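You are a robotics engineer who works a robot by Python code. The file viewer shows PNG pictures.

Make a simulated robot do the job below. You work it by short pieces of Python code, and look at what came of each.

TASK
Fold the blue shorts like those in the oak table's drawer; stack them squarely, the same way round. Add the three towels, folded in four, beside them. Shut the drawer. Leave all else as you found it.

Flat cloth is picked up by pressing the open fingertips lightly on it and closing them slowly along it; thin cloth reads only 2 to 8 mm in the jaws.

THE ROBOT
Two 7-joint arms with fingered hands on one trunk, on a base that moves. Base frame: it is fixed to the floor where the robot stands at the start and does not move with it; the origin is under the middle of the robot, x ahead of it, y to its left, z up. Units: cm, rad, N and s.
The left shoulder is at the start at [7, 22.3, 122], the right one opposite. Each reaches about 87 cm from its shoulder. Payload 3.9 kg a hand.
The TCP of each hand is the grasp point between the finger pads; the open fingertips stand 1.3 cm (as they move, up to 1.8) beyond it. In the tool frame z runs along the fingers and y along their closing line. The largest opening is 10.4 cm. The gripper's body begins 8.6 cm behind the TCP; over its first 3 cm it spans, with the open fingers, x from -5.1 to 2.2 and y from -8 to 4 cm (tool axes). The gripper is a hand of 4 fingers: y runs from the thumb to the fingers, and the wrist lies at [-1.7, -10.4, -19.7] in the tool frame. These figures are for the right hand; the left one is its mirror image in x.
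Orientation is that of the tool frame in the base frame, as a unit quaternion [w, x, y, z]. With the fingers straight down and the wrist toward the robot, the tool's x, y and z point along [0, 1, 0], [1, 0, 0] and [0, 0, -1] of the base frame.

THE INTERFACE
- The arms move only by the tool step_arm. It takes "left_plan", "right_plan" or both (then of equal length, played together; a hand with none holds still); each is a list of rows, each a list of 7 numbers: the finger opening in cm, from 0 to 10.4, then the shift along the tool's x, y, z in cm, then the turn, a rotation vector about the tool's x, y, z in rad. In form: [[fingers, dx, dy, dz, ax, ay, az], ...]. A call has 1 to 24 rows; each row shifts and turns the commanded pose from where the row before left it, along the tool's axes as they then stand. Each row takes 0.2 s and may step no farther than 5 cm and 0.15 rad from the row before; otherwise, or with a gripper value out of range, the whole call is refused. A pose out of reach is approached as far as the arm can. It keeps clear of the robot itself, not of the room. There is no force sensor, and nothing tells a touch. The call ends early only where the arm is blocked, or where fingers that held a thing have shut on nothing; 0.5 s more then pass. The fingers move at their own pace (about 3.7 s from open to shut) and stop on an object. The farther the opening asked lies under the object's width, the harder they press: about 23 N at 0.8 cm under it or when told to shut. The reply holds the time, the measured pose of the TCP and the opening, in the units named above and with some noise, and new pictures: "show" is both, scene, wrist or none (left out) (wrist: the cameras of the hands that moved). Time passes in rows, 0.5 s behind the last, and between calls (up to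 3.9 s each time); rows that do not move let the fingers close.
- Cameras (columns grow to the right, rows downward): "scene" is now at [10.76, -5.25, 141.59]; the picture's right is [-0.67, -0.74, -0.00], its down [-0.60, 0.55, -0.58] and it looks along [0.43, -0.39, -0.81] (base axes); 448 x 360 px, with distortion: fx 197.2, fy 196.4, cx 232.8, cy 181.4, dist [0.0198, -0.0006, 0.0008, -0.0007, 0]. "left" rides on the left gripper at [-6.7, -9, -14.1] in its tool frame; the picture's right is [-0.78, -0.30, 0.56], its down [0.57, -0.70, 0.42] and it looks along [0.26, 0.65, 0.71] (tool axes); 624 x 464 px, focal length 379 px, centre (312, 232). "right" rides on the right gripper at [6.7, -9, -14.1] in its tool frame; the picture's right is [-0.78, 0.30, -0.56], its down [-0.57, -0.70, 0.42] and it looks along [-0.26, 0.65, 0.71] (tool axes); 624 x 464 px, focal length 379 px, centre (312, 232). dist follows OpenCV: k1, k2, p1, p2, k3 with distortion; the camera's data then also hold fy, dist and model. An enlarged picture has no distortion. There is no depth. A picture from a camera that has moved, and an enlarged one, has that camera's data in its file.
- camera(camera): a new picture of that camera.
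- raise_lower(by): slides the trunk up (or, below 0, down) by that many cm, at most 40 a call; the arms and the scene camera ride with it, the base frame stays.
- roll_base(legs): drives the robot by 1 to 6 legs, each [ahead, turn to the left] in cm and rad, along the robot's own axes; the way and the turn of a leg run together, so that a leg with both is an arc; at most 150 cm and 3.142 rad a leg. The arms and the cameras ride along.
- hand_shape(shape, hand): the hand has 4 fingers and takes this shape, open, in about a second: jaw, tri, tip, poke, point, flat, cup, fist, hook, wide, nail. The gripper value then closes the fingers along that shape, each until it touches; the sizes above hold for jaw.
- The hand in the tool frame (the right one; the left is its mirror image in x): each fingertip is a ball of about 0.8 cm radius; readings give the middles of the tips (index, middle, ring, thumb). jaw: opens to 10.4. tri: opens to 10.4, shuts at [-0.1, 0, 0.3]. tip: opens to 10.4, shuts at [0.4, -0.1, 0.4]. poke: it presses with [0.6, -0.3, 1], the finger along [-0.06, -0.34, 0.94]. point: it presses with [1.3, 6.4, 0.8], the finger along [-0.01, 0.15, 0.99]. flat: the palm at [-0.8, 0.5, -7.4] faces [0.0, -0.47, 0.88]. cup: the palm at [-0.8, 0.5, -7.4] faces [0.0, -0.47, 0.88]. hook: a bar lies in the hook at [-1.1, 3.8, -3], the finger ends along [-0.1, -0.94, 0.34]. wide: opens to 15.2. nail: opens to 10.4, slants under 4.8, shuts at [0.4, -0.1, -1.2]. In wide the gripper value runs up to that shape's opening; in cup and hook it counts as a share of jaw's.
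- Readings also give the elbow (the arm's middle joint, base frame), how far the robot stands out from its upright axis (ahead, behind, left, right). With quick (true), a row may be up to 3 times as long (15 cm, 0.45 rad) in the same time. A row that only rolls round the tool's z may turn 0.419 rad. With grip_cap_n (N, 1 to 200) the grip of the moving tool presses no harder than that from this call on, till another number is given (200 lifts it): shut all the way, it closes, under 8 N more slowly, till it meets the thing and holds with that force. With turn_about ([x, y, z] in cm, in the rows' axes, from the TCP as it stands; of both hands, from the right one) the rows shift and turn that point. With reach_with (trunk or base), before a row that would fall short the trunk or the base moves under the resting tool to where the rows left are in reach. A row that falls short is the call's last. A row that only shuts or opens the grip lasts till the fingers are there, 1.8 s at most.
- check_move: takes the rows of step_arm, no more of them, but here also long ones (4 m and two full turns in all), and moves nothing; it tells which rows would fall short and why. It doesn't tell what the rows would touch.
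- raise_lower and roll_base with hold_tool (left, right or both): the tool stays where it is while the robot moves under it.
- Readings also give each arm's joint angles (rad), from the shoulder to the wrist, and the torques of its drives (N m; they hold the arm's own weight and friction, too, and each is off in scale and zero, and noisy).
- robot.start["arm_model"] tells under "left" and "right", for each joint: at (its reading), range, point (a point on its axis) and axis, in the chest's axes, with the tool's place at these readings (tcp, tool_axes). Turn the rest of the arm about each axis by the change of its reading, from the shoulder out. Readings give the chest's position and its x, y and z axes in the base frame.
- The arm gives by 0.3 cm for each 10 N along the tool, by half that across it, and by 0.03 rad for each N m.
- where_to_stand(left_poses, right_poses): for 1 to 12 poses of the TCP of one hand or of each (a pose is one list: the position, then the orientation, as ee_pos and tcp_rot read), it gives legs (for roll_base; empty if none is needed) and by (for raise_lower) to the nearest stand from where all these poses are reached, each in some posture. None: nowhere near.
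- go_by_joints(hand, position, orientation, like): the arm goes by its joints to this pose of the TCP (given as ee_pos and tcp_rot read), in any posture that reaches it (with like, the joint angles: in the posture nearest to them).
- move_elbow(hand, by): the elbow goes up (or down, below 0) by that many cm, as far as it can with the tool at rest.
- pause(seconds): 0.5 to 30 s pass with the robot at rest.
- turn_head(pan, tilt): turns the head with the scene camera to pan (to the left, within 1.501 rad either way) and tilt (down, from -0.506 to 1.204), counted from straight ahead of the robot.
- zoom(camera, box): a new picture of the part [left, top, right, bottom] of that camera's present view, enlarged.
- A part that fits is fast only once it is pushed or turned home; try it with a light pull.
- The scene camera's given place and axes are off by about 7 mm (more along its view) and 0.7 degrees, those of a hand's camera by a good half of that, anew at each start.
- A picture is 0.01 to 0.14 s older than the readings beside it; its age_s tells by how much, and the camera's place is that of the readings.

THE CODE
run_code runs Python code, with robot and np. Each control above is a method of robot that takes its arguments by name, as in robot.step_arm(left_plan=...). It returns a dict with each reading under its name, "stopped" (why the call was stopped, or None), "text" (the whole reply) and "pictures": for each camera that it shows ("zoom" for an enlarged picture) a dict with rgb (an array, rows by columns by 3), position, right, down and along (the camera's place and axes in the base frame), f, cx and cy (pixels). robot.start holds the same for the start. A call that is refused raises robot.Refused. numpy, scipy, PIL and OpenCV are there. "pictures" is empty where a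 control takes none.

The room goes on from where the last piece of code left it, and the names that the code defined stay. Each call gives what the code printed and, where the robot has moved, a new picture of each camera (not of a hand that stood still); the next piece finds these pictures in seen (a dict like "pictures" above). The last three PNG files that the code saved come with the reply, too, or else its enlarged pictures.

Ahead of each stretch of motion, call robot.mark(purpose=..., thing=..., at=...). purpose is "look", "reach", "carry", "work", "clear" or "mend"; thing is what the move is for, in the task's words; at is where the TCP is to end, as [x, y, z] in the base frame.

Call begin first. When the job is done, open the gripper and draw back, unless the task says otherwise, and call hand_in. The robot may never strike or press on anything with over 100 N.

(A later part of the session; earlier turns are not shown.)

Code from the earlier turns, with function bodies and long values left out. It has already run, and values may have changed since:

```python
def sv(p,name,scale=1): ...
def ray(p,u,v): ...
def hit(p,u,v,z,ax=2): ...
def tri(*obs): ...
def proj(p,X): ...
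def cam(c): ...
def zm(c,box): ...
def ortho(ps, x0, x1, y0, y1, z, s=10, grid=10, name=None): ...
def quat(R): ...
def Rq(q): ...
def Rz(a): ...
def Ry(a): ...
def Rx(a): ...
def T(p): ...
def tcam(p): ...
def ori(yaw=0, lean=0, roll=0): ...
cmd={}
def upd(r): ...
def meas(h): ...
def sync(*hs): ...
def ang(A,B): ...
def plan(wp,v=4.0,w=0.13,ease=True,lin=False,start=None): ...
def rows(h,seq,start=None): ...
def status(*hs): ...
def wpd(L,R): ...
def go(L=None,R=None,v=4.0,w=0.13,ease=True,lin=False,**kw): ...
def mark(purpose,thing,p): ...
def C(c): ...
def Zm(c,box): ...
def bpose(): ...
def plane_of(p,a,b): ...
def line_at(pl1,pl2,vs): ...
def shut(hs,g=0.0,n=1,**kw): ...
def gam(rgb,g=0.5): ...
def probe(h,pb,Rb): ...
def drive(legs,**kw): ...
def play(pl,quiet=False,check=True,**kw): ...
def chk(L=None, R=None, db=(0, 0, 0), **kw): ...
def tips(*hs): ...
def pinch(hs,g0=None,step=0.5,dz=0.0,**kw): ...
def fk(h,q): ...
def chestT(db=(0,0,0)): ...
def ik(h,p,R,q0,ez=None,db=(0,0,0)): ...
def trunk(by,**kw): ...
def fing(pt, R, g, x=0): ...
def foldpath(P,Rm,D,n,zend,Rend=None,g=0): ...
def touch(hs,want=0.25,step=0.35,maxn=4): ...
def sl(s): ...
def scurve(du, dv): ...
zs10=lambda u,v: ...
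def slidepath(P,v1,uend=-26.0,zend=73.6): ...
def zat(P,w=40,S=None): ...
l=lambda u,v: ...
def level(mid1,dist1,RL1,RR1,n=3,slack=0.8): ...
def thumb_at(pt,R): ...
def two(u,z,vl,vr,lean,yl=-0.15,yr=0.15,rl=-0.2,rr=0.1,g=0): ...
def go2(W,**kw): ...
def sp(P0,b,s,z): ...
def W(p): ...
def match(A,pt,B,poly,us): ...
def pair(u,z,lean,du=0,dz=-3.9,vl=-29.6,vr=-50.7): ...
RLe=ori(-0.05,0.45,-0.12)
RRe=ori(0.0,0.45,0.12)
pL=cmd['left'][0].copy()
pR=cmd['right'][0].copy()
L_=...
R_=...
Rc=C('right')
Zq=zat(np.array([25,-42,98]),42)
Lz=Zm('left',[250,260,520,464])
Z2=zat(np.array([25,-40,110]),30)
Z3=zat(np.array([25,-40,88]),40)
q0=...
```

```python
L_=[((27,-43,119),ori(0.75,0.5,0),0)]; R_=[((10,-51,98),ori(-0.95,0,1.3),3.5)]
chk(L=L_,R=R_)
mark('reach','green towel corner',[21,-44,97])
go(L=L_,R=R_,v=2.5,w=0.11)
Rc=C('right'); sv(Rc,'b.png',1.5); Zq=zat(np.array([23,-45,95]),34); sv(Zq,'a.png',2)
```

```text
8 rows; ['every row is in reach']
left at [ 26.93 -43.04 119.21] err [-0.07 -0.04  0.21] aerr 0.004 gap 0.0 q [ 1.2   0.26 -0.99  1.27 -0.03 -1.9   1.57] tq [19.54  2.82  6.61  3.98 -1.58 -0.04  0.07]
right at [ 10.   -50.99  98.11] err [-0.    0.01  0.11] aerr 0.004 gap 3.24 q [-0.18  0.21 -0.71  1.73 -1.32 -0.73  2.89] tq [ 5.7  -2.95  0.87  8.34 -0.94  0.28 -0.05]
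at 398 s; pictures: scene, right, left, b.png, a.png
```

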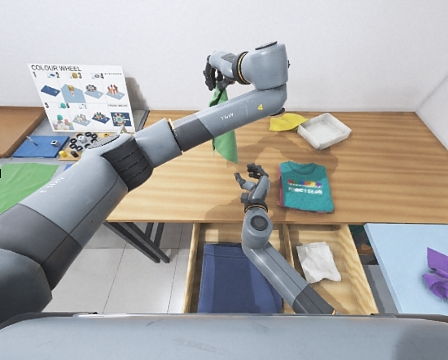

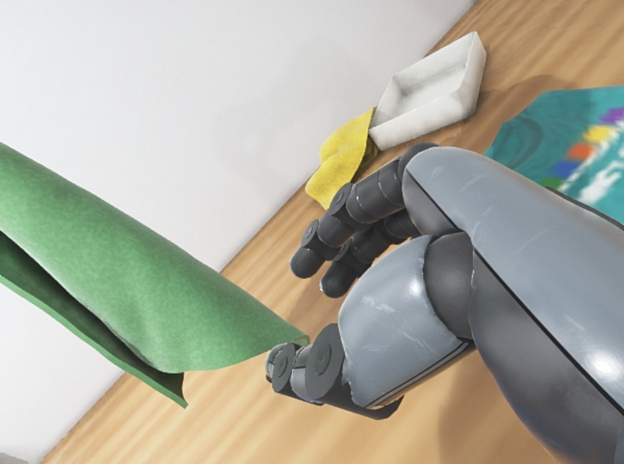

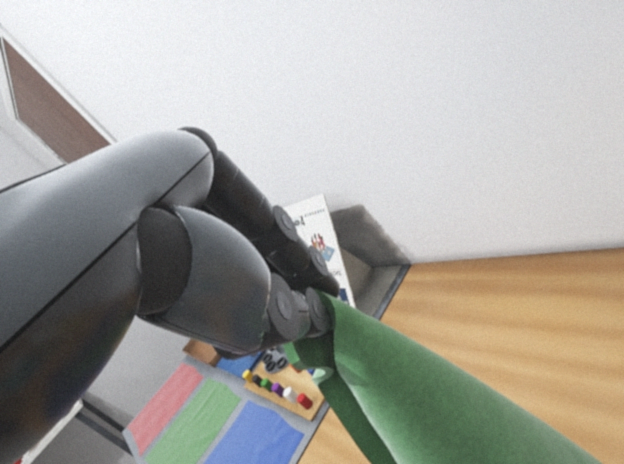

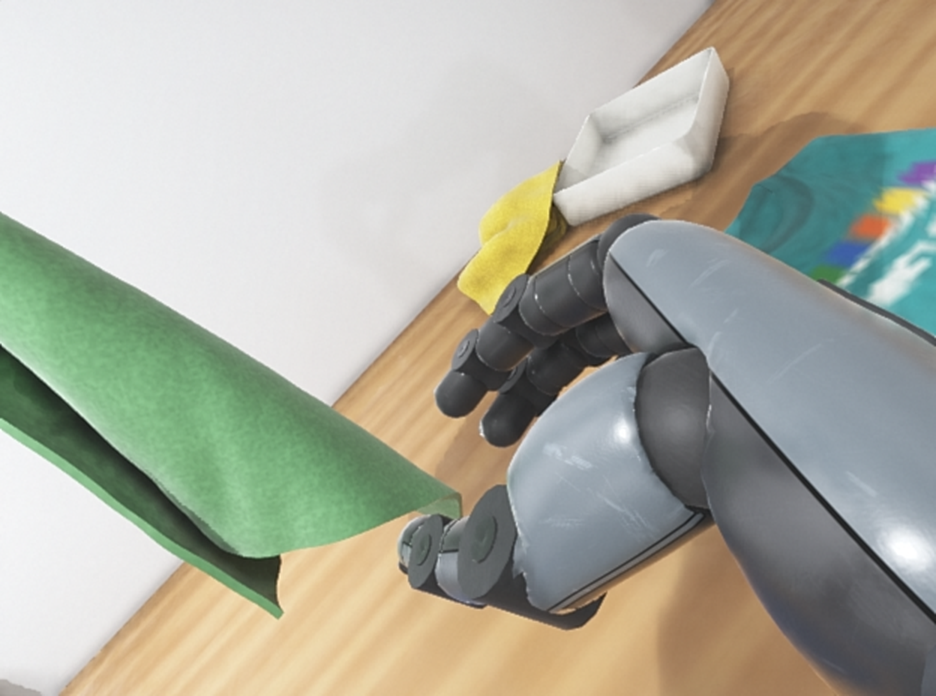

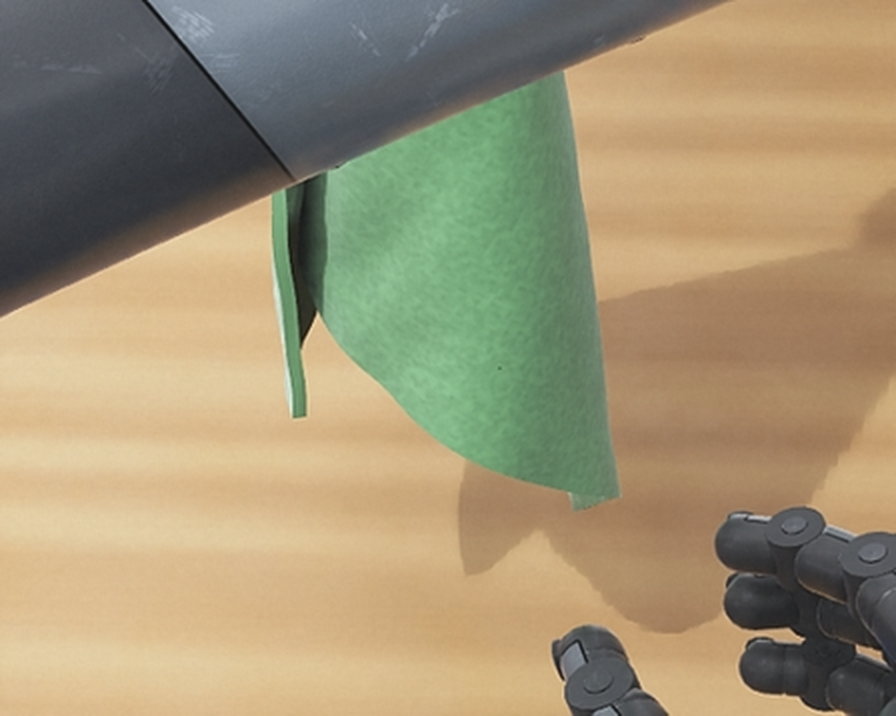

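```python
Pm,Rm=meas('right'); tips('right')
for nm,a,c in [('index',(745,545),(456,394)),('middle',(752,603),(504,422)),('thumb',(585,657),(424,541))]:
    t=tri((Zq,a[0]/2,a[1]/2),(Rc,c[0]/1.5,c[1]/1.5)); print(nm,t,(Rm.T@(t[0]-Pm)).round(1))
t=tri((Zq,299/2,417/2),(Rc,279/1.5,616/1.5)); print('corner',t,(Rm.T@(t[0]-Pm)).round(1))
poly=np.array([(279,614),(180,553),(90,487),(0,422)])/1.5
for pt in [(295,360),(288,300),(280,200)]: print(match(Zq,np.array(pt)/2,Rc,poly,np.arange(14,30,0.1)))
poly=np.array([(283,610),(277,585),(279,557)])/1.5
for pt in [(303,345),(316,318)]: print('E2',match(Zq,np.array(pt)/2,Rc,poly,np.arange(14,32,0.1)))
poly=np.array([(225,550),(260,557),(350,535),(440,503)])/1.5
for pt in [(320,318),(385,390),(470,460),(570,492)]: print('tube',match(Zq,np.array(pt)/2,Rc,poly,np.arange(14,32,0.1)))
Rz_=Zm('right',[60,280,280,440]); sv(Rz_,'b.png',1.5)
```

```text
right tips z [98.88 97.03 95.01 97.97] tool [[0.9, 2.54, 0.39], [-1.03, 2.56, 0.38], [-3.21, 2.49, 0.07], [-0.05, -2.62, 0.29]]
index (array([ 13.58, -52.81,  98.11]), [0.4, 0.4]) [0.5 3.6 1.8]
middle (array([ 13.59, -53.29,  95.67]), [0.28, 0.28]) [-1.9  4.   2.2]
thumb (array([  9.81, -48.57,  97.78]), [0.41, 0.41]) [ 0.  -2.1  1.3]
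corner (array([ 22.17, -39.8 ,  92.79]), [0.89, 0.89]) [-0.7 -2.  17.2]
(np.float64(0.2), array([ 17. , -41.3, 101.5]))
(np.float64(0.1), array([ 17.5, -41.2, 103.1]))
(np.float64(0.2), array([ 18. , -41.2, 106.1]))
E2 (np.float64(4.6), array([ 26.3, -40.3,  92.5]))
E2 (np.float64(14.3), array([ 27.6, -40.6,  92.4]))
tube (np.float64(0.5), array([ 31.9, -40.2,  88.1]))
tube (np.float64(0.1), array([ 27. , -42.7,  89.8]))
tube (np.float64(0.1), array([ 23.4, -45.5,  90.4]))
tube (np.float64(4.0), array([ 24.2, -48.7,  88. ]))
at 400 s; pictures: b.png
```

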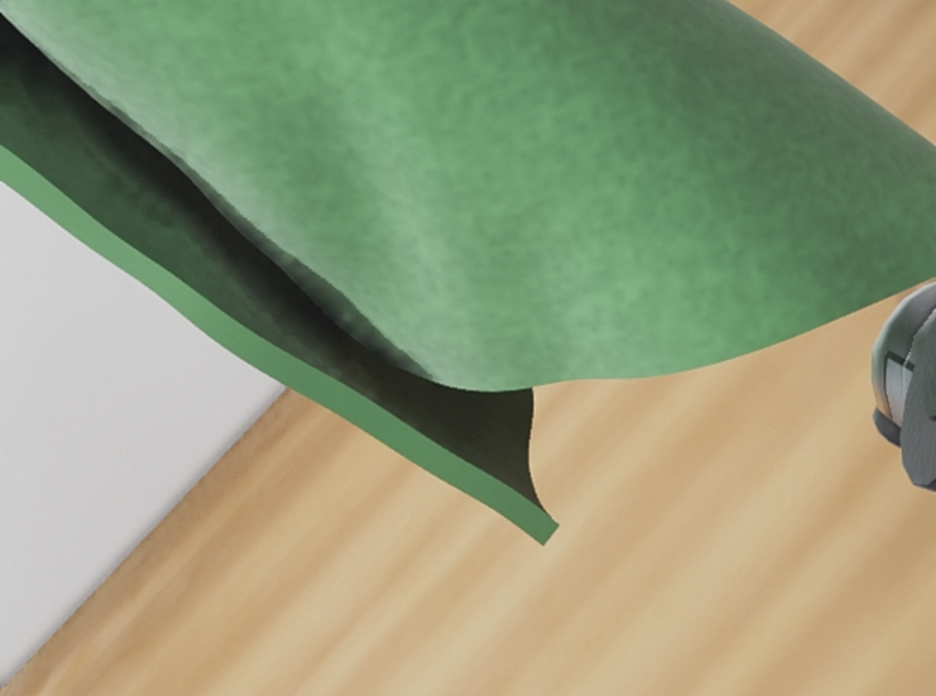

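```python
Rc0=Rc; Rz0=Rz_
Rg=ori(-1.25,0,1.3); pre=np.array([13.5,-42.8,98.5])
go(R=[(pre,Rg,3.8)],v=2.6,w=0.1)
Rc=C('right'); sv(Rc,'b.png',1.5); Zq=zat(np.array([20,-42,96]),26); sv(Zq,'a.png',2)
```

```text
5 rows; right hand would fall short: row 5 (row 5: the arm would meet the robot's body; short by 0.6 cm and 0.017 rad; the last pose is in reach with the trunk moved by -5.0 cm; with reach_with the robot looks for a place from which the rows are in reach)
right fingertips at the last pose, as now bent (base frame): [[62.4, -39.9, 99.3], [61.9, -40.0, 97.4], [61.0, -39.9, 95.5], [61.7, -34.8, 98.5]]
Traceback (most recent call last):
  File "code171", line 3, in <module>
    go(R=[(pre,Rg,3.8)],v=2.6,w=0.1)
    ~~^^^^^^^^^^^^^^^^^^^^^^^^^^^^^^
  File "code7", line 75, in go
    def go(L=None,R=None,v=4.0,w=0.13,ease=True,lin=False,**kw): return play(plan(wpd(L,R),v,w,ease,lin),**kw)
                                                                        ~~~~^^^^^^^^^^^^^^^^^^^^^^^^^^^^^^^^^^
  File "code19", line 7, in play
    if 'fall short' in t: print(N,'rows;',t); raise RuntimeError('not in reach; nothing moved')
                                              ^^^^^^^^^^^^^^^^^^^^^^^^^^^^^^^^^^^^^^^^^^^^^^^^^
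RuntimeError: not in reach; nothing moved
at 400 s; pictures: scene
```

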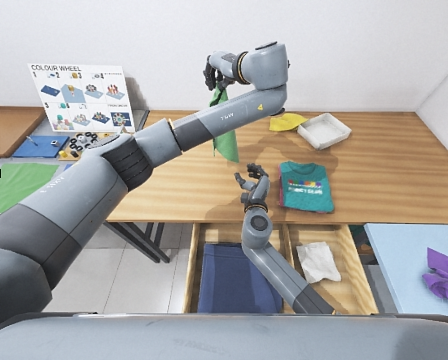

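```python
Rg=ori(-1.2,0,1.3); sh=np.array([-1.,-7.5,0]); pre=np.array([13.5,-42.8,98.5])+sh
L_=[(cmd['left'][0]+sh,cmd['left'][1],0)]; R_=[(pre,Rg,3.8)]
chk(L=L_*2,R=R_+[(pre+Rg[:,2]*10,Rg,3.8)])
go(L=L_,R=R_,v=2.0,w=0.1)
Rc=C('right'); sv(Rc,'b.png',1.5); Zq=zat(np.array([20,-42,96])+sh,26); sv(Zq,'a.png',2)
```

```text
6 rows; ['right hand would fall short: row 5, 6 (row 5: joint 7 at its end (1 is at the shoulder); short by 0.9 cm and 0.0 rad; another posture of the arm reaches the last pose; with reach_with the robot looks for a place from which the rows are in reach)']
left at [ 25.92 -50.46 119.2 ] err [-0.08  0.04  0.2 ] aerr 0.004 gap 0.0 q [ 1.32  0.06 -1.04  1.05  0.01 -1.9   1.64] tq [18.86  2.89  6.16  3.76 -1.54 -0.05  0.04]
right at [ 12.44 -50.25  98.59] err [-0.06  0.05  0.09] aerr 0.007 gap 3.54 q [-0.07  0.03 -0.73  1.56 -1.4  -1.    2.94] tq [ 7.64 -5.52  0.33  8.3  -1.13  0.24 -0.1 ]
at 403 s; pictures: scene, right, left, b.png, a.png
```

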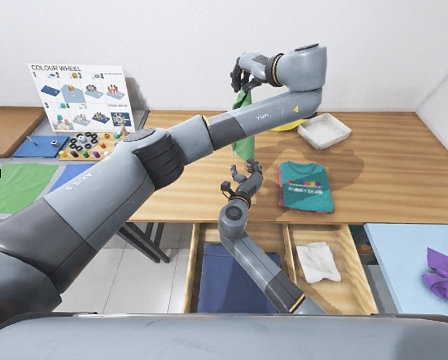

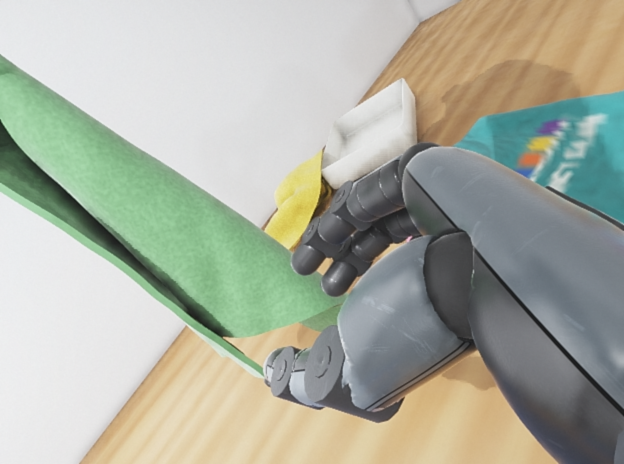

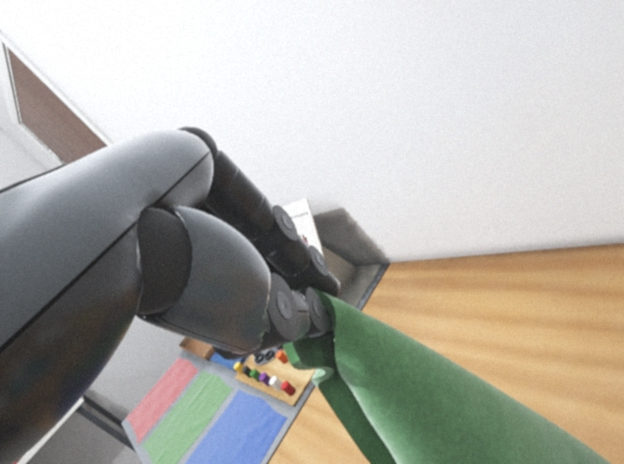

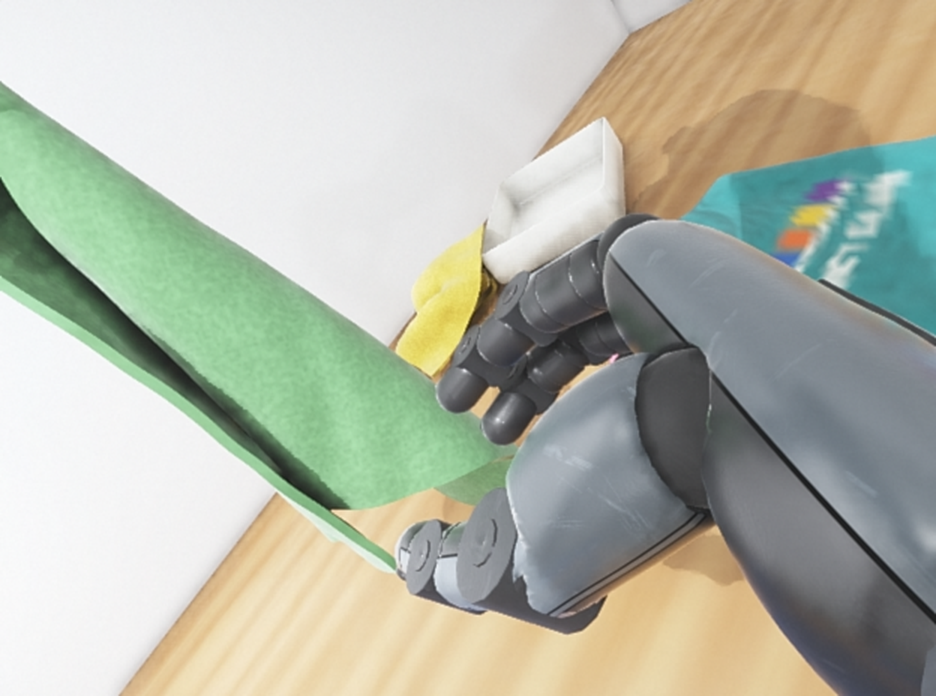

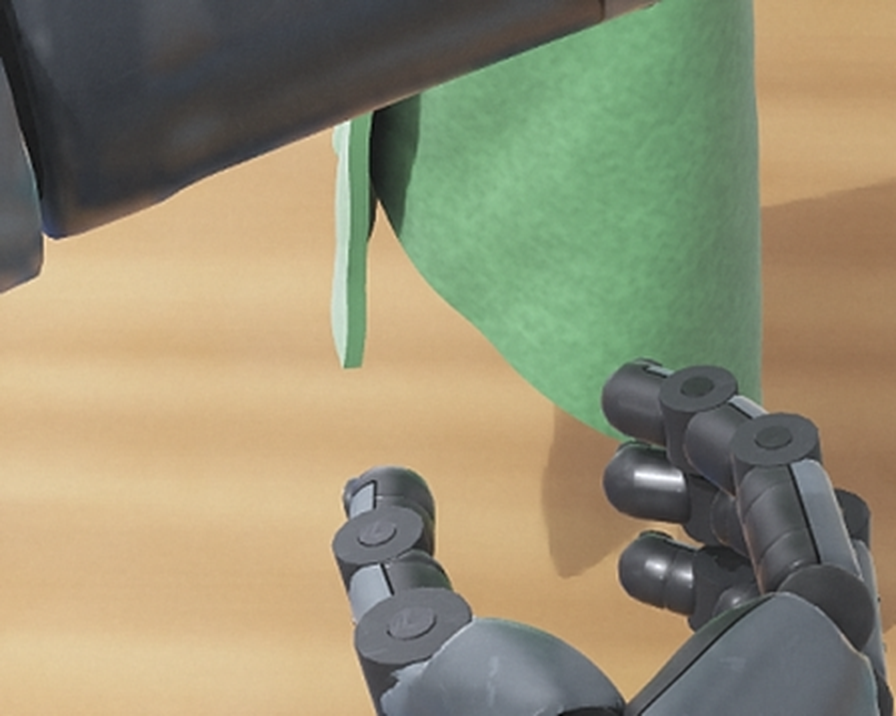

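```python
Rz_=Zm('right',[180,290,340,410]); sv(Rz_,'b.png',1.5)
Pm,Rm=meas('right')
A=dict(Rc0); A['position']=Rc0['position']+sh
t=tri((A,279/1.5,616/1.5),(Rc,396/1.5,571/1.5)); print('RR',t,(Rm.T@(t[0]-Pm)).round(1))
t=tri((Zq,352/2,367/2),(Rc,396/1.5,571/1.5)); print('SR',t,(Rm.T@(t[0]-Pm)).round(1))
t=tri((Zq,352/2,367/2),(A,279/1.5,616/1.5)); print('SA',t,(Rm.T@(t[0]-Pm)).round(1))
# head ray, corrected on the own fingertips
tp=Pm+Rm@np.array([-0.05,-2.72,0.29]); ix=Pm+Rm@np.array([0.9,2.62,0.39])
print(np.array(proj(Zq,tp))*2,'seen (392,503)',np.array(proj(Zq,ix))*2,'seen (636,398)')
print(np.array(proj(Rc,tp))*1.5,'seen (424,546)',np.array(proj(Rc,ix))*1.5,'seen (458,392)')
print('shadow',hit(Zq,563/2,577/2,80.05))
```

```text
RR (array([ 21.2 , -46.51,  92.28]), [0.16, 0.16]) [-3.6 -0.3 10.8]
SR (array([ 23.7 , -46.81,  90.67]), [0.21, 0.21]) [-4.6  0.8 13.4]
SA (array([ 21.67, -46.71,  92.27]), [0.53, 0.53]) [-3.5  0.  11.2]
[373.74 550.41] seen (392,503) [616.17 436.57] seen (636,398)
[440.13 543.43] seen (424,546) [468.2  385.88] seen (458,392)
shadow [ 25.76 -52.59  80.05]
at 406 s; pictures: b.png
```

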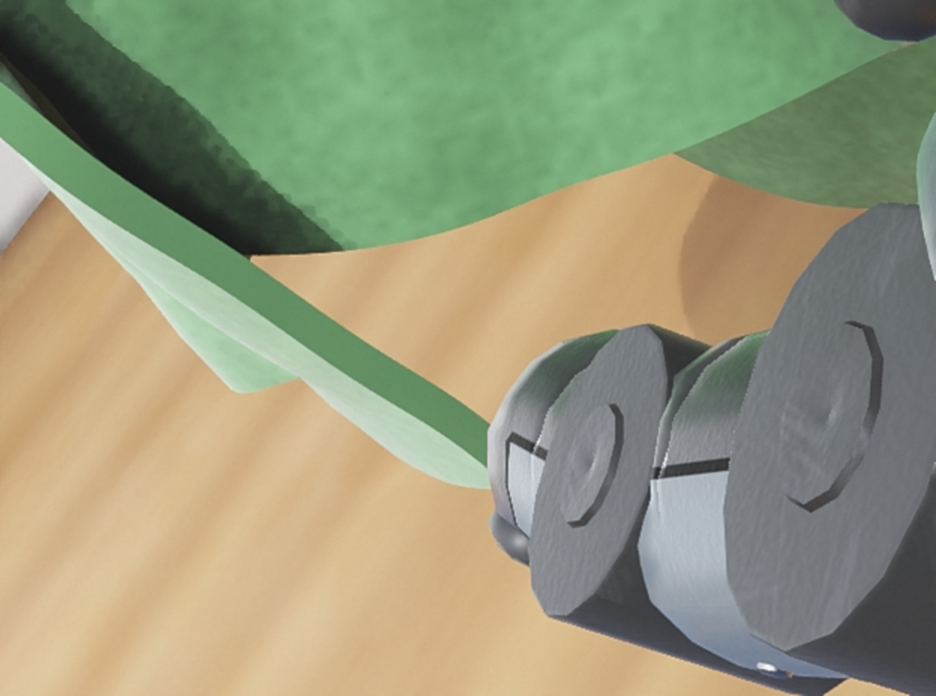

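```python
dS=np.array([-19,43])/2; dR=np.array([13,-4])/1.5
t=tri((Zq,*(np.array([352,367])/2+dS)),(A,*(np.array([279,616])/1.5+dR))); print('SA',t,(Rm.T@(t[0]-Pm)).round(1), np.array(proj(Rc,t[0]))*1.5, np.linalg.norm(t[0]-cmd['left'][0]))
Cn=t[0]
# upright edge by the two hand-camera views
poly=np.array([(396,565),(330,517),(240,450),(150,385),(0,283)])/1.5+dR
for pt in [(279,614),(230,584),(180,553),(90,487),(0,422)]:
    m=match(A,np.array(pt)/1.5+dR,Rc,poly,np.arange(14,28,0.1)); print(m,(Rm.T@(m[1]-Pm)).round(1))
polyA=np.array([(279,614),(180,553),(90,487),(0,422)])/1.5+dR
for pt in [(357,300),(358,200),(361,120)]:
    m=match(Zq,np.array(pt)/2+dS,A,polyA,np.arange(12,28,0.1)); print('S',m,(Rm.T@(m[1]-Pm)).round(1))
```

```text
SA (array([ 21.84, -46.63,  91.25]), [0.05, 0.05]) [-4.5 -0.  11.6] [407.6  577.69] 28.32777091531912
(np.float64(5.4), array([ 20.8, -47.2,  92. ])) [-4.   0.2 10.3]
(np.float64(0.1), array([ 20.8, -47.1,  95.2])) [-0.9  0.1  9.5]
(np.float64(0.4), array([ 20.8, -47.1,  98.1])) [1.9 0.1 8.7]
(np.float64(0.4), array([ 21.7, -47.1, 102.9])) [6.7 0.4 8.3]
(np.float64(0.0), array([ 22.7, -46.9, 107.2])) [11.1  0.6  8.2]
S (np.float64(0.1), array([ 21.9, -46.7,  93.4])) [-2.4  0.1 11.1]
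S (np.float64(0.2), array([ 21.7, -46.8,  96.9])) [ 0.9  0.1 10. ]
S (np.float64(0.3), array([ 21.7, -46.9,  99.3])) [3.3 0.2 9.3]
at 406 s; pictures: none, as the robot has not moved
```

```python
G=np.array([23.3,-46.8,94.2])
for yw,rl in [(-1.2,1.3),(-1.2,1.2),(-1.2,1.1),(-1.3,1.2)]:
    Rg=ori(yw,0,rl); print(yw,rl); chk(R=[(G+[-4.8,-0.5,1.0],Rg,3.2),(G,Rg,3.2)])
```

```text
-1.2 1.3
5 rows; ['right hand would fall short: row 2, 3, 4, 5 (row 2: joint 7 at its end (1 is at the shoulder); short by 0.5 cm and 0.0 rad; another posture of the arm reaches the last pose; with reach_with the robot looks for a place from which the rows are in reach)']
-1.2 1.2
5 rows; ['every row is in reach']
-1.2 1.1
5 rows; ['every row is in reach']
-1.3 1.2
5 rows; ["right hand would fall short: row 4, 5 (row 4: the arm would meet the robot's body; short by 1.3 cm and 0.0 rad; another posture of the arm reaches the last pose; with reach_with the robot looks for a place from which the rows are in reach)"]
at 406 s; pictures: scene
```

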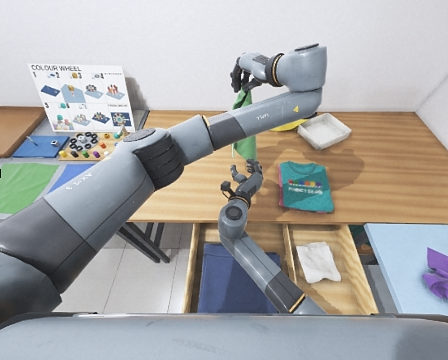

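```python
Rg=ori(-1.2,0,1.2)
mark('reach','green towel corner',G)
go(R=[(G+[-4.8,-0.5,1.0],Rg,3.2),(G,Rg,3.2)],v=[2.6,1.8])
Rz_=Zm('right',[140,180,420,390]); sv(Rz_,'b.png',1.5); Zq=zat(G,22); sv(Zq,'a.png',2)
```

```text
right at [ 23.27 -46.78  94.31] err [-0.03  0.02  0.11] aerr 0.005 gap 3.1 q [ 0.36 -0.06 -0.71  1.05 -1.18 -1.03  3.02] tq [13.06 -6.07  1.55  7.49 -1.19 -0.04  0.  ]
at 409 s; pictures: scene, right, b.png, a.png
```

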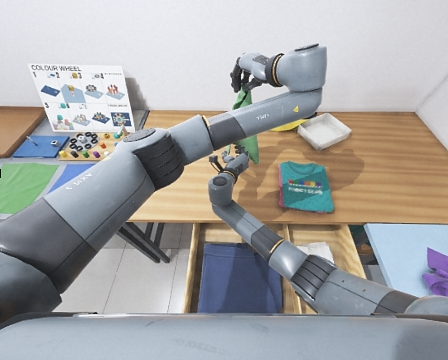

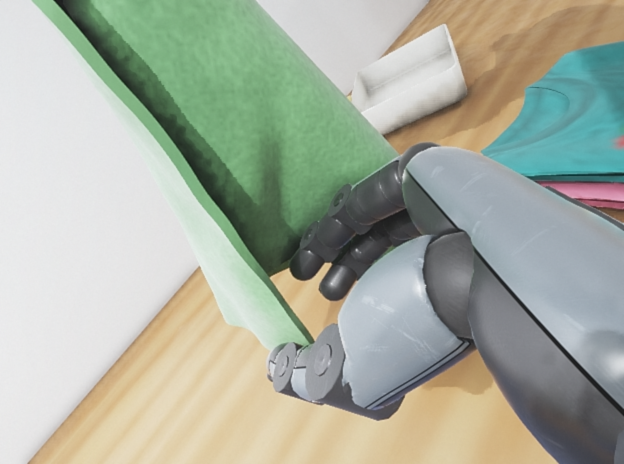

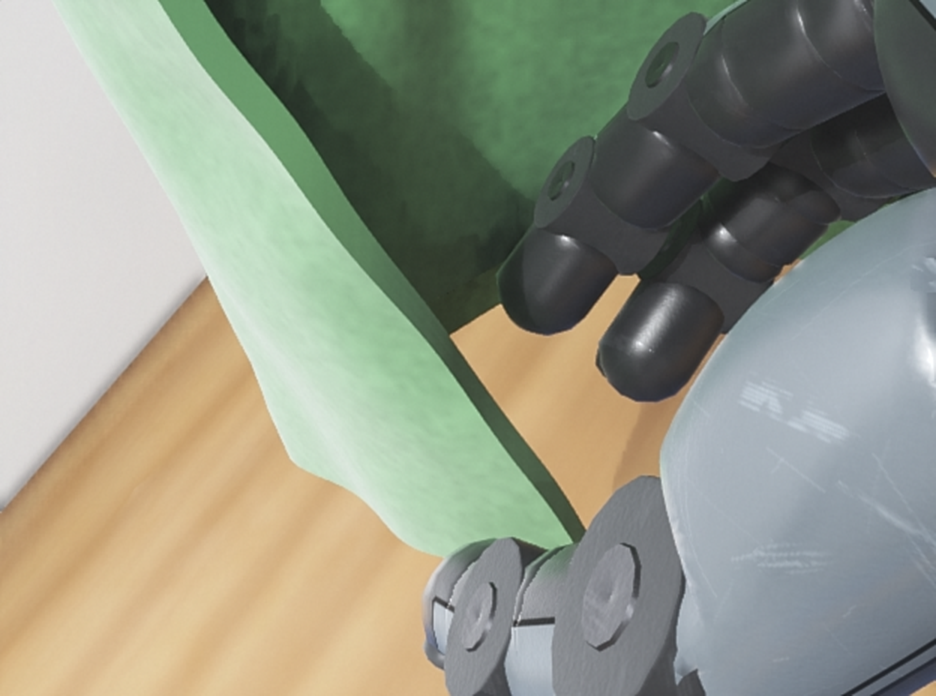

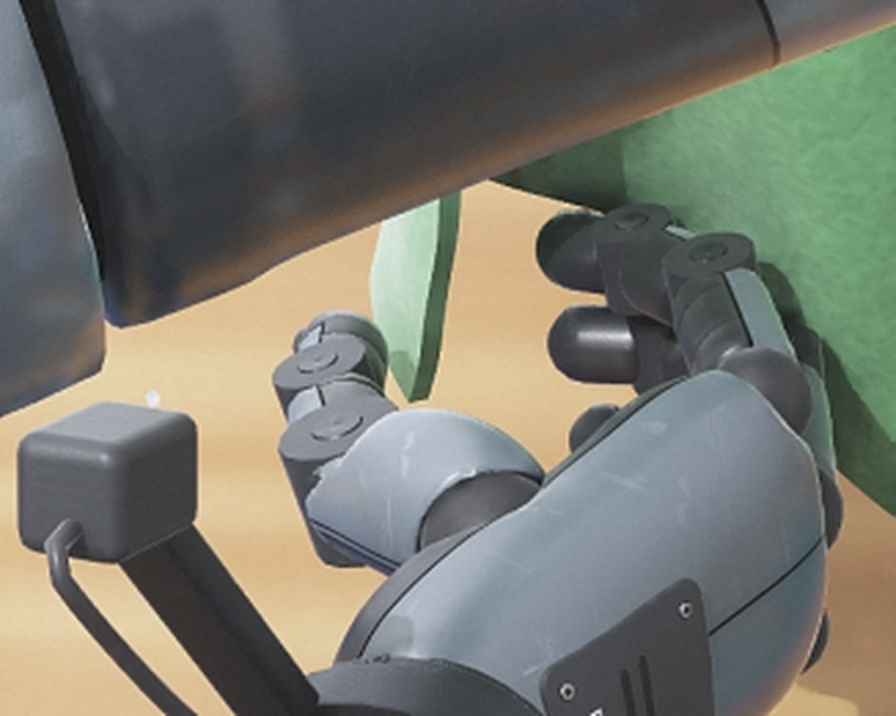

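```python
Rg=ori(-1.2,0,1.15); G2=G+np.array([0.3,0.9,0])
go(R=[(G2,Rg,2.2),(G2,Rg,2.2)],v=0.6)
Rz_=Zm('right',[140,180,420,390]); sv(Rz_,'b.png',1.5); Zq=zat(G,22); sv(Zq,'a.png',2)
```

```text
right at [ 23.59 -45.87  94.27] err [-0.01  0.03  0.07] aerr 0.006 gap 2.13 q [ 0.4  -0.06 -0.74  1.03 -1.08 -1.07  2.96] tq [12.7  -5.19  1.99  7.89 -1.22  0.09 -0.06]
at 411 s; pictures: scene, right, b.png, a.png
```

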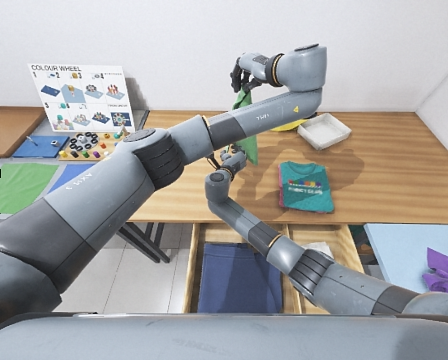

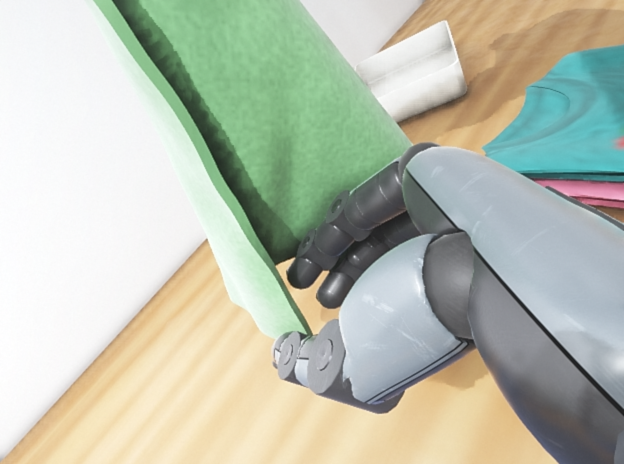

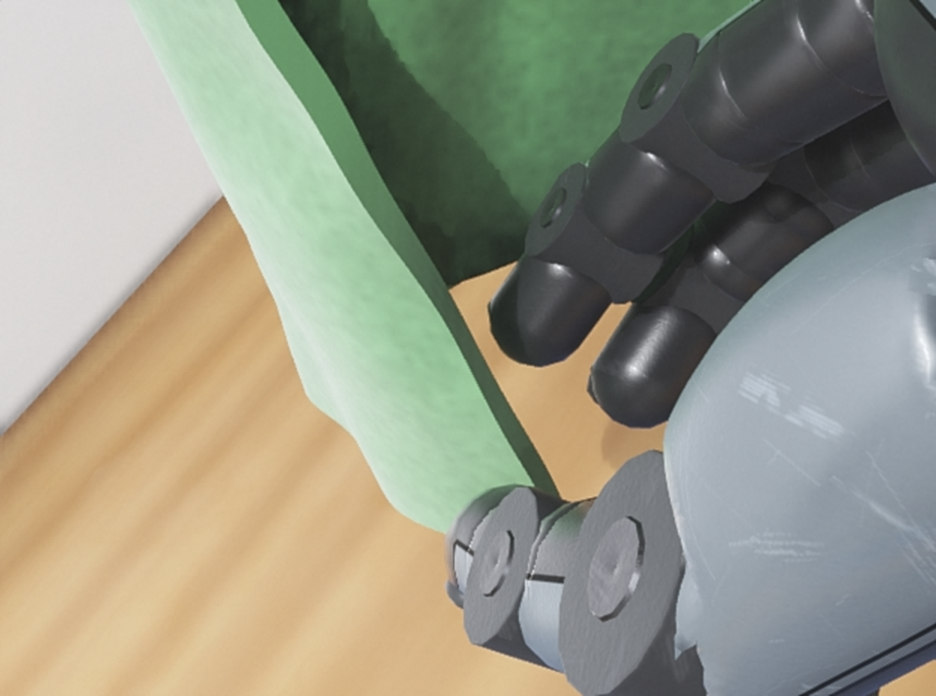

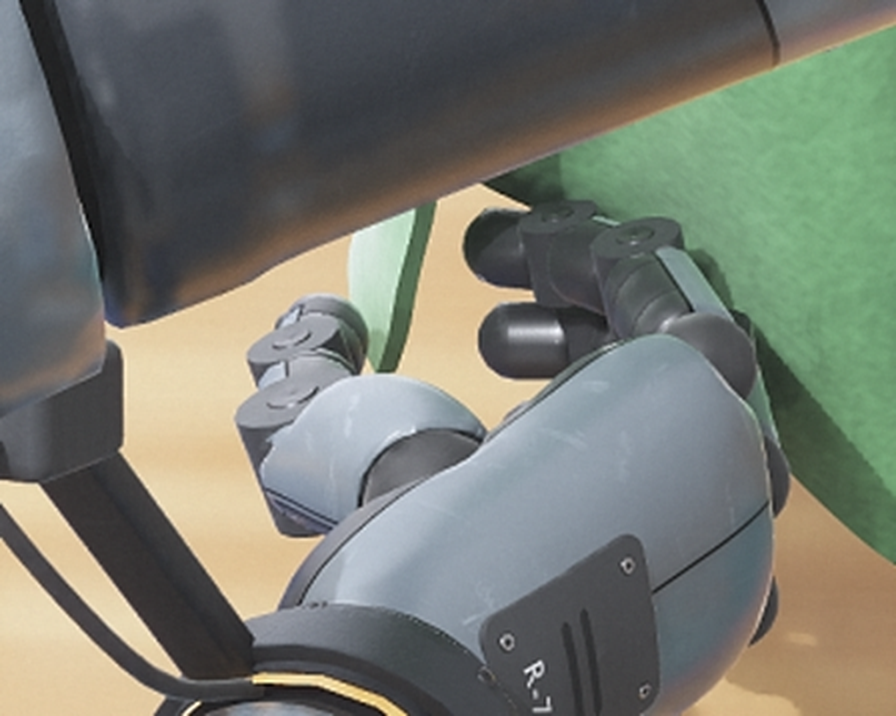

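```python
L_=[(cmd['left'][0]+[-3.0,0.8,0],ori(1.0,0.45,0),0)]
go(L=L_,v=1.2,w=0.07)
Rz_=Zm('right',[140,180,420,390]); sv(Rz_,'b.png',1.5); Zq=zat(G,22); sv(Zq,'a.png',2)
```

```text
left at [ 22.9  -49.69 119.22] err [-0.1   0.01  0.22] aerr 0.007 gap 0.0 q [ 1.25 -0.22 -0.62  0.8  -0.45 -2.01  1.57] tq [19.23  0.98  2.24  6.24 -1.5  -0.04  0.04]
at 413 s; pictures: scene, left, b.png, a.png
```

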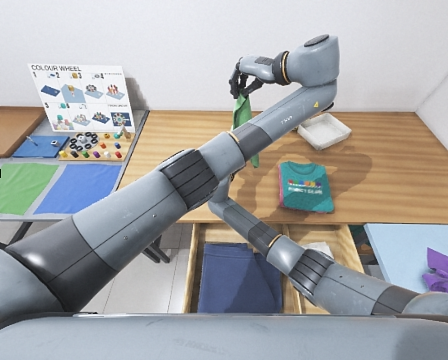

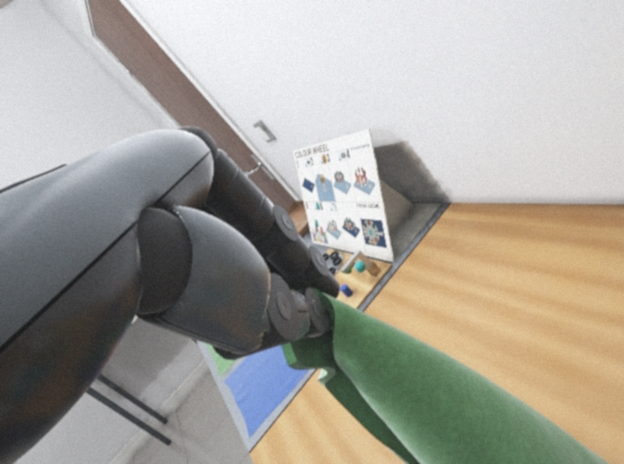

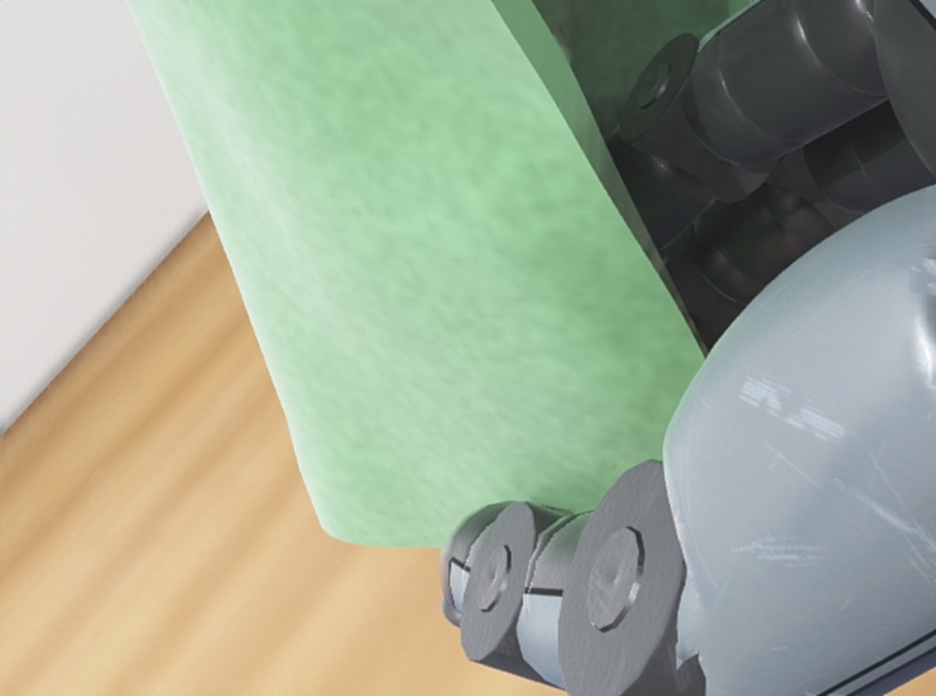

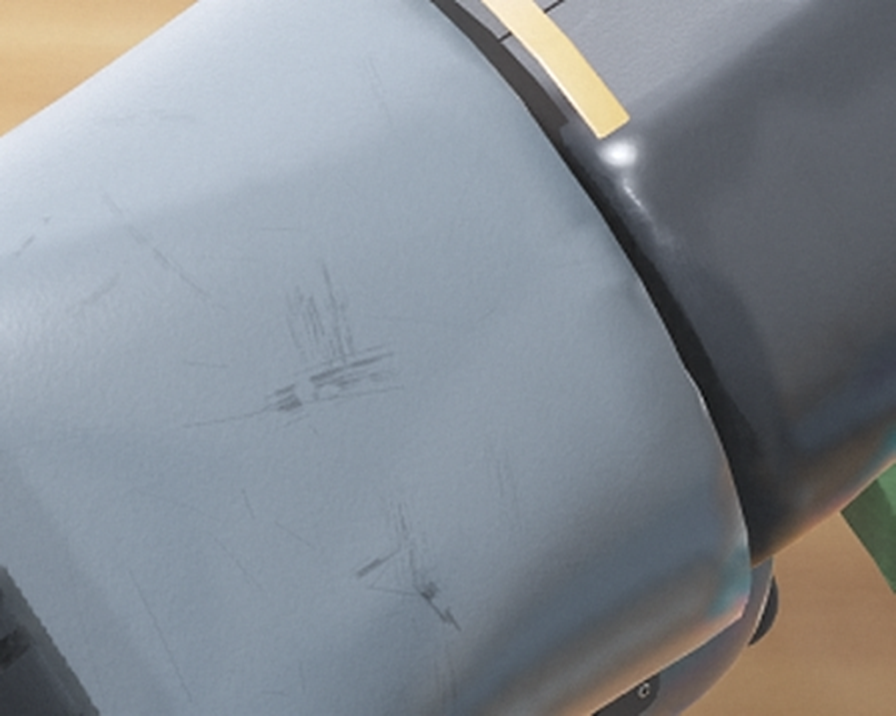

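```python
Pm,Rm=meas('right')
def toolhit(p,x,y,yt,Pm,Rm):
    a=hit(p,x,y,0.0,2); o=np.array(p['position']); d=a-o; o_=Rm.T@(o-Pm); d_=Rm.T@d; return o_+d_*(yt-o_[1])/d_[1]
off=np.array([13,-4])/1.5*(624/280)
for pt in [(703,355),(600,175),(495,0),(440,546),(340,540)]:
    print(pt,[toolhit(Rz_,*(np.array(pt)/1.5+off),yt,Pm,Rm).round(1) for yt in (0,0.7,1.4)])
```

```text
(703, 355) [array([-0. ,  0. , -3.2]), array([-0.6,  0.7, -2.3]), array([-1.1,  1.4, -1.5])]
(600, 175) [array([ 2.7,  0. , -4.6]), array([ 2.4,  0.7, -3.9]), array([ 2.1,  1.4, -3.2])]
(495, 0) [array([ 4.9,  0. , -5.7]), array([ 4.8,  0.7, -5.1]), array([ 4.6,  1.4, -4.4])]
(440, 546) [array([-1.1,  0. ,  5.1]), array([-1.7,  0.7,  6.6]), array([-2.3,  1.4,  8. ])]
(340, 540) [array([-0.1,  0. ,  7. ]), array([-0.6,  0.7,  8.6]), array([-1.1,  1.4, 10.3])]
at 413 s; pictures: none, as the robot has not moved
```

```python
G3=G2-Rg[:,2]*0.3
play({'right':[(G3,Rg,1.6),(G3,Rg,0),(G3,Rg,0)]})
Rz_=Zm('right',[140,180,420,390]); sv(Rz_,'b.png',1.5)
print(np.linalg.norm(cmd['left'][0]-cmd['right'][0]))
```

```text
right at [ 23.32 -45.95  94.47] err [-0.03  0.05  0.15] aerr 0.004 gap 1.0 q [ 0.4  -0.04 -0.77  1.06 -1.05 -1.09  2.96] tq [13.11 -5.54  2.12  7.38 -1.29  0.08 -0.04]
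24.955787707658924
at 416 s; pictures: scene, right, b.png
```

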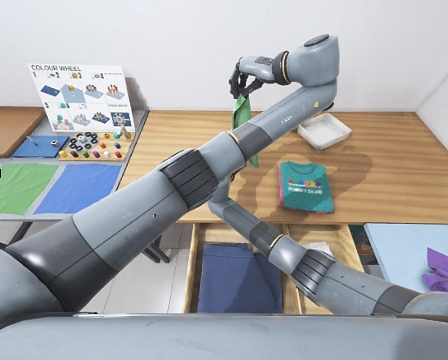

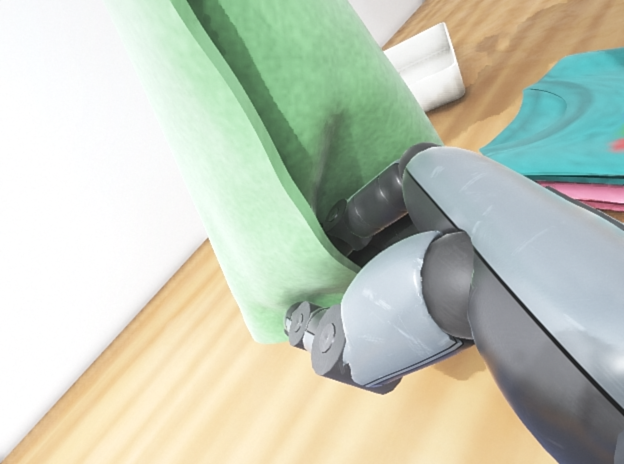

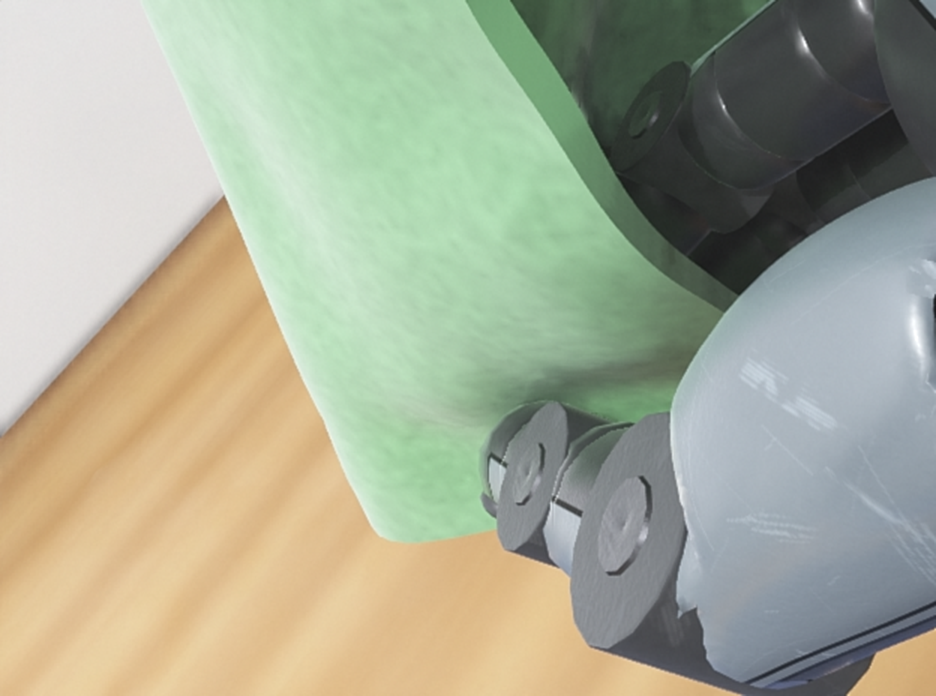

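```python
play({'right':[(G3,Rg,0)]})
RL1=ori(-0.15,0.45,-0.3); RR1=ori(0.15,0.45,0.2)
L_,R_=level([26,-43,110],22.5,RL1,RR1,n=4,slack=0.8)
for a,c in zip(L_,R_): print(a[0].round(1),c[0].round(1))
chk(L=L_,R=R_)
```

```text
right at [ 23.31 -45.94  94.47] err [-0.03  0.06  0.15] aerr 0.004 gap 0.51 q [ 0.4  -0.04 -0.77  1.06 -1.05 -1.09  2.96] tq [13.2  -5.34  2.04  7.27 -1.2   0.05 -0.03]
[ 23.7 -43.4 118.8] [ 24.  -49.9  96.2]
[ 24.5 -37.9 117. ] [ 24.7 -52.9  99.6]
[ 25.2 -34.1 113.8] [ 25.4 -54.4 104.5]
[ 26.  -31.8 110. ] [ 26.  -54.2 110. ]
13 rows; ['every row is in reach']
at 421 s; pictures: scene, right
```

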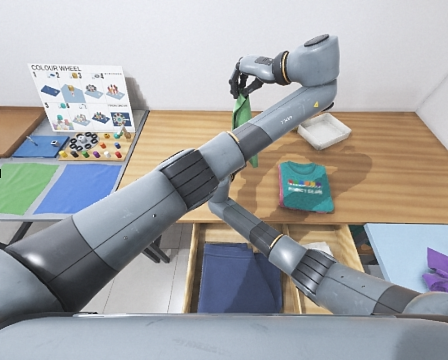

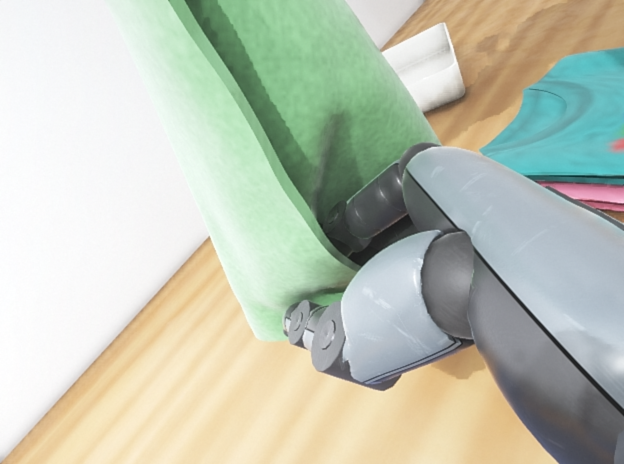

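```python
RL1=ori(0.15,0.45,-0.3)
L_,R_=level([26,-43,110],22.3,RL1,RR1,n=4,slack=0.8)
mark('work','green towel',[26,-43,110])
go(L=L_,R=R_,v=3.0,w=0.12)
Zq=zat(np.array([26,-43,98]),45); sv(Zq,'a.png',2)
```

```text
left at [ 25.93 -31.86 110.2 ] err [-0.07 -0.01  0.2 ] aerr 0.007 gap 0.0 q [ 0.43  0.54 -0.44  1.83  0.09 -0.96  0.96] tq [14.93  3.39  5.84  6.93 -1.33  0.91  0.05]
right at [ 25.92 -54.13 110.18] err [-0.08  0.02  0.18] aerr 0.006 gap 0.46 q [ 0.81  0.86 -0.98  1.8   0.22 -0.78  1.28] tq [17.05  4.86  9.49  3.08 -1.04  0.66 -0.02]
at 425 s; pictures: scene, right, left, a.png
```

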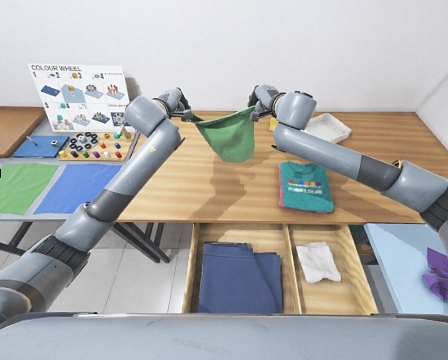

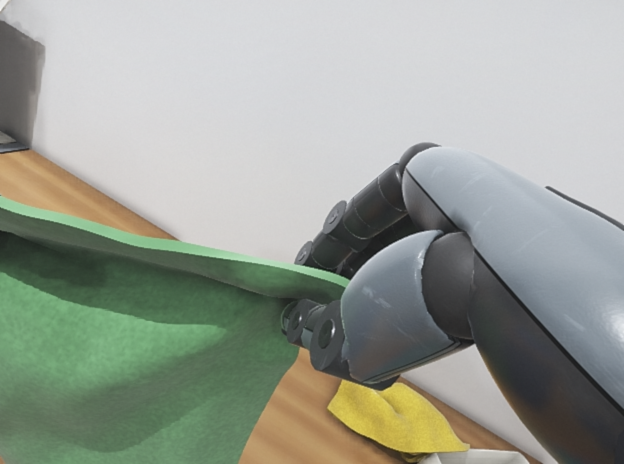

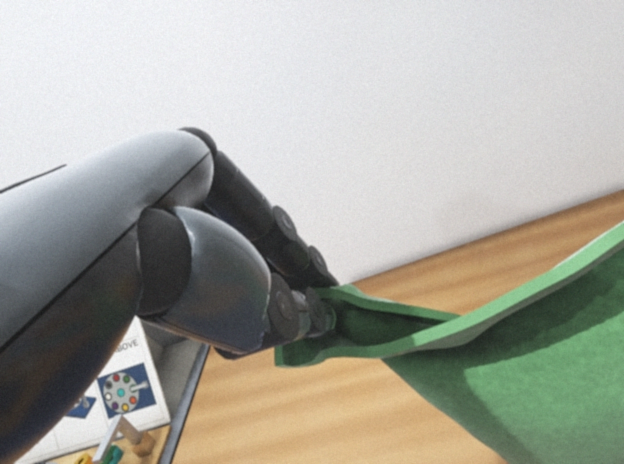

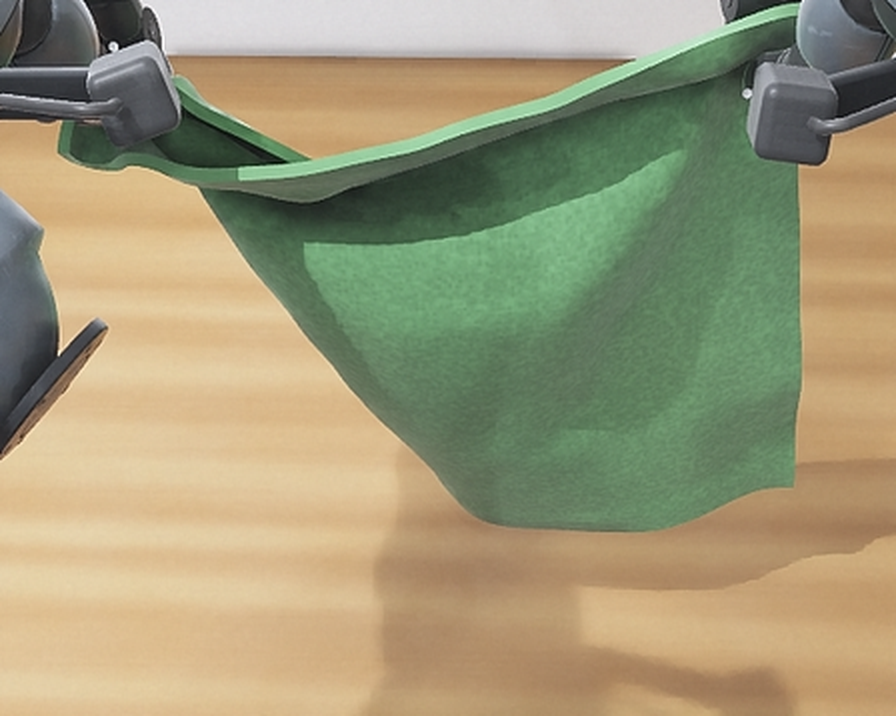

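```python
RR2=ori(0.1,0.5,-0.15)
L_=[((24.5,-34,104),ori(0.2,0.3,-0.65),0),((22.5,-39.5,98.5),ori(0.25,0.1,-1.0),0),((22,-43,97),ori(0.3,0,-1.2),0)]
R_=[((26,-53.5,114.5),ori(0.12,0.48,0.05),0),((26,-52.5,117.2),ori(0.1,0.5,-0.1),0),((26,-52,118),RR2,0)]
for a,c in zip(L_,R_): print(np.linalg.norm(np.array(a[0])-c[0]))
mark('mend','green towel corner',[22,-43,97])
go(L=L_,R=R_,v=2.8,w=0.12,quiet=True)
p=cmd['left'][0].copy(); Rl=cmd['left'][1]
play({'left':[(p,Rl,4.0)]*2},quiet=True)
go(L=[((19.5,-35.5,98),ori(0.35,0,-1.3),4.0)],v=2.5)
Lc=C('left'); sv(Lc,'b.png',1.5); Zq=zat(np.array([24,-48,98]),38); sv(Zq,'a.png',2)
```

```text
22.197972880423112
23.04213531771741
23.194827009486403
left at [ 19.41 -35.58  98.12] err [-0.09 -0.08  0.12] aerr 0.005 gap 4.1 q [ 0.08  0.51 -0.39  1.74  0.91 -0.28  0.99] tq [11.61  3.32  4.49  8.08 -0.71  1.14 -0.1 ]
at 433 s; pictures: scene, right, left, b.png, a.png
```

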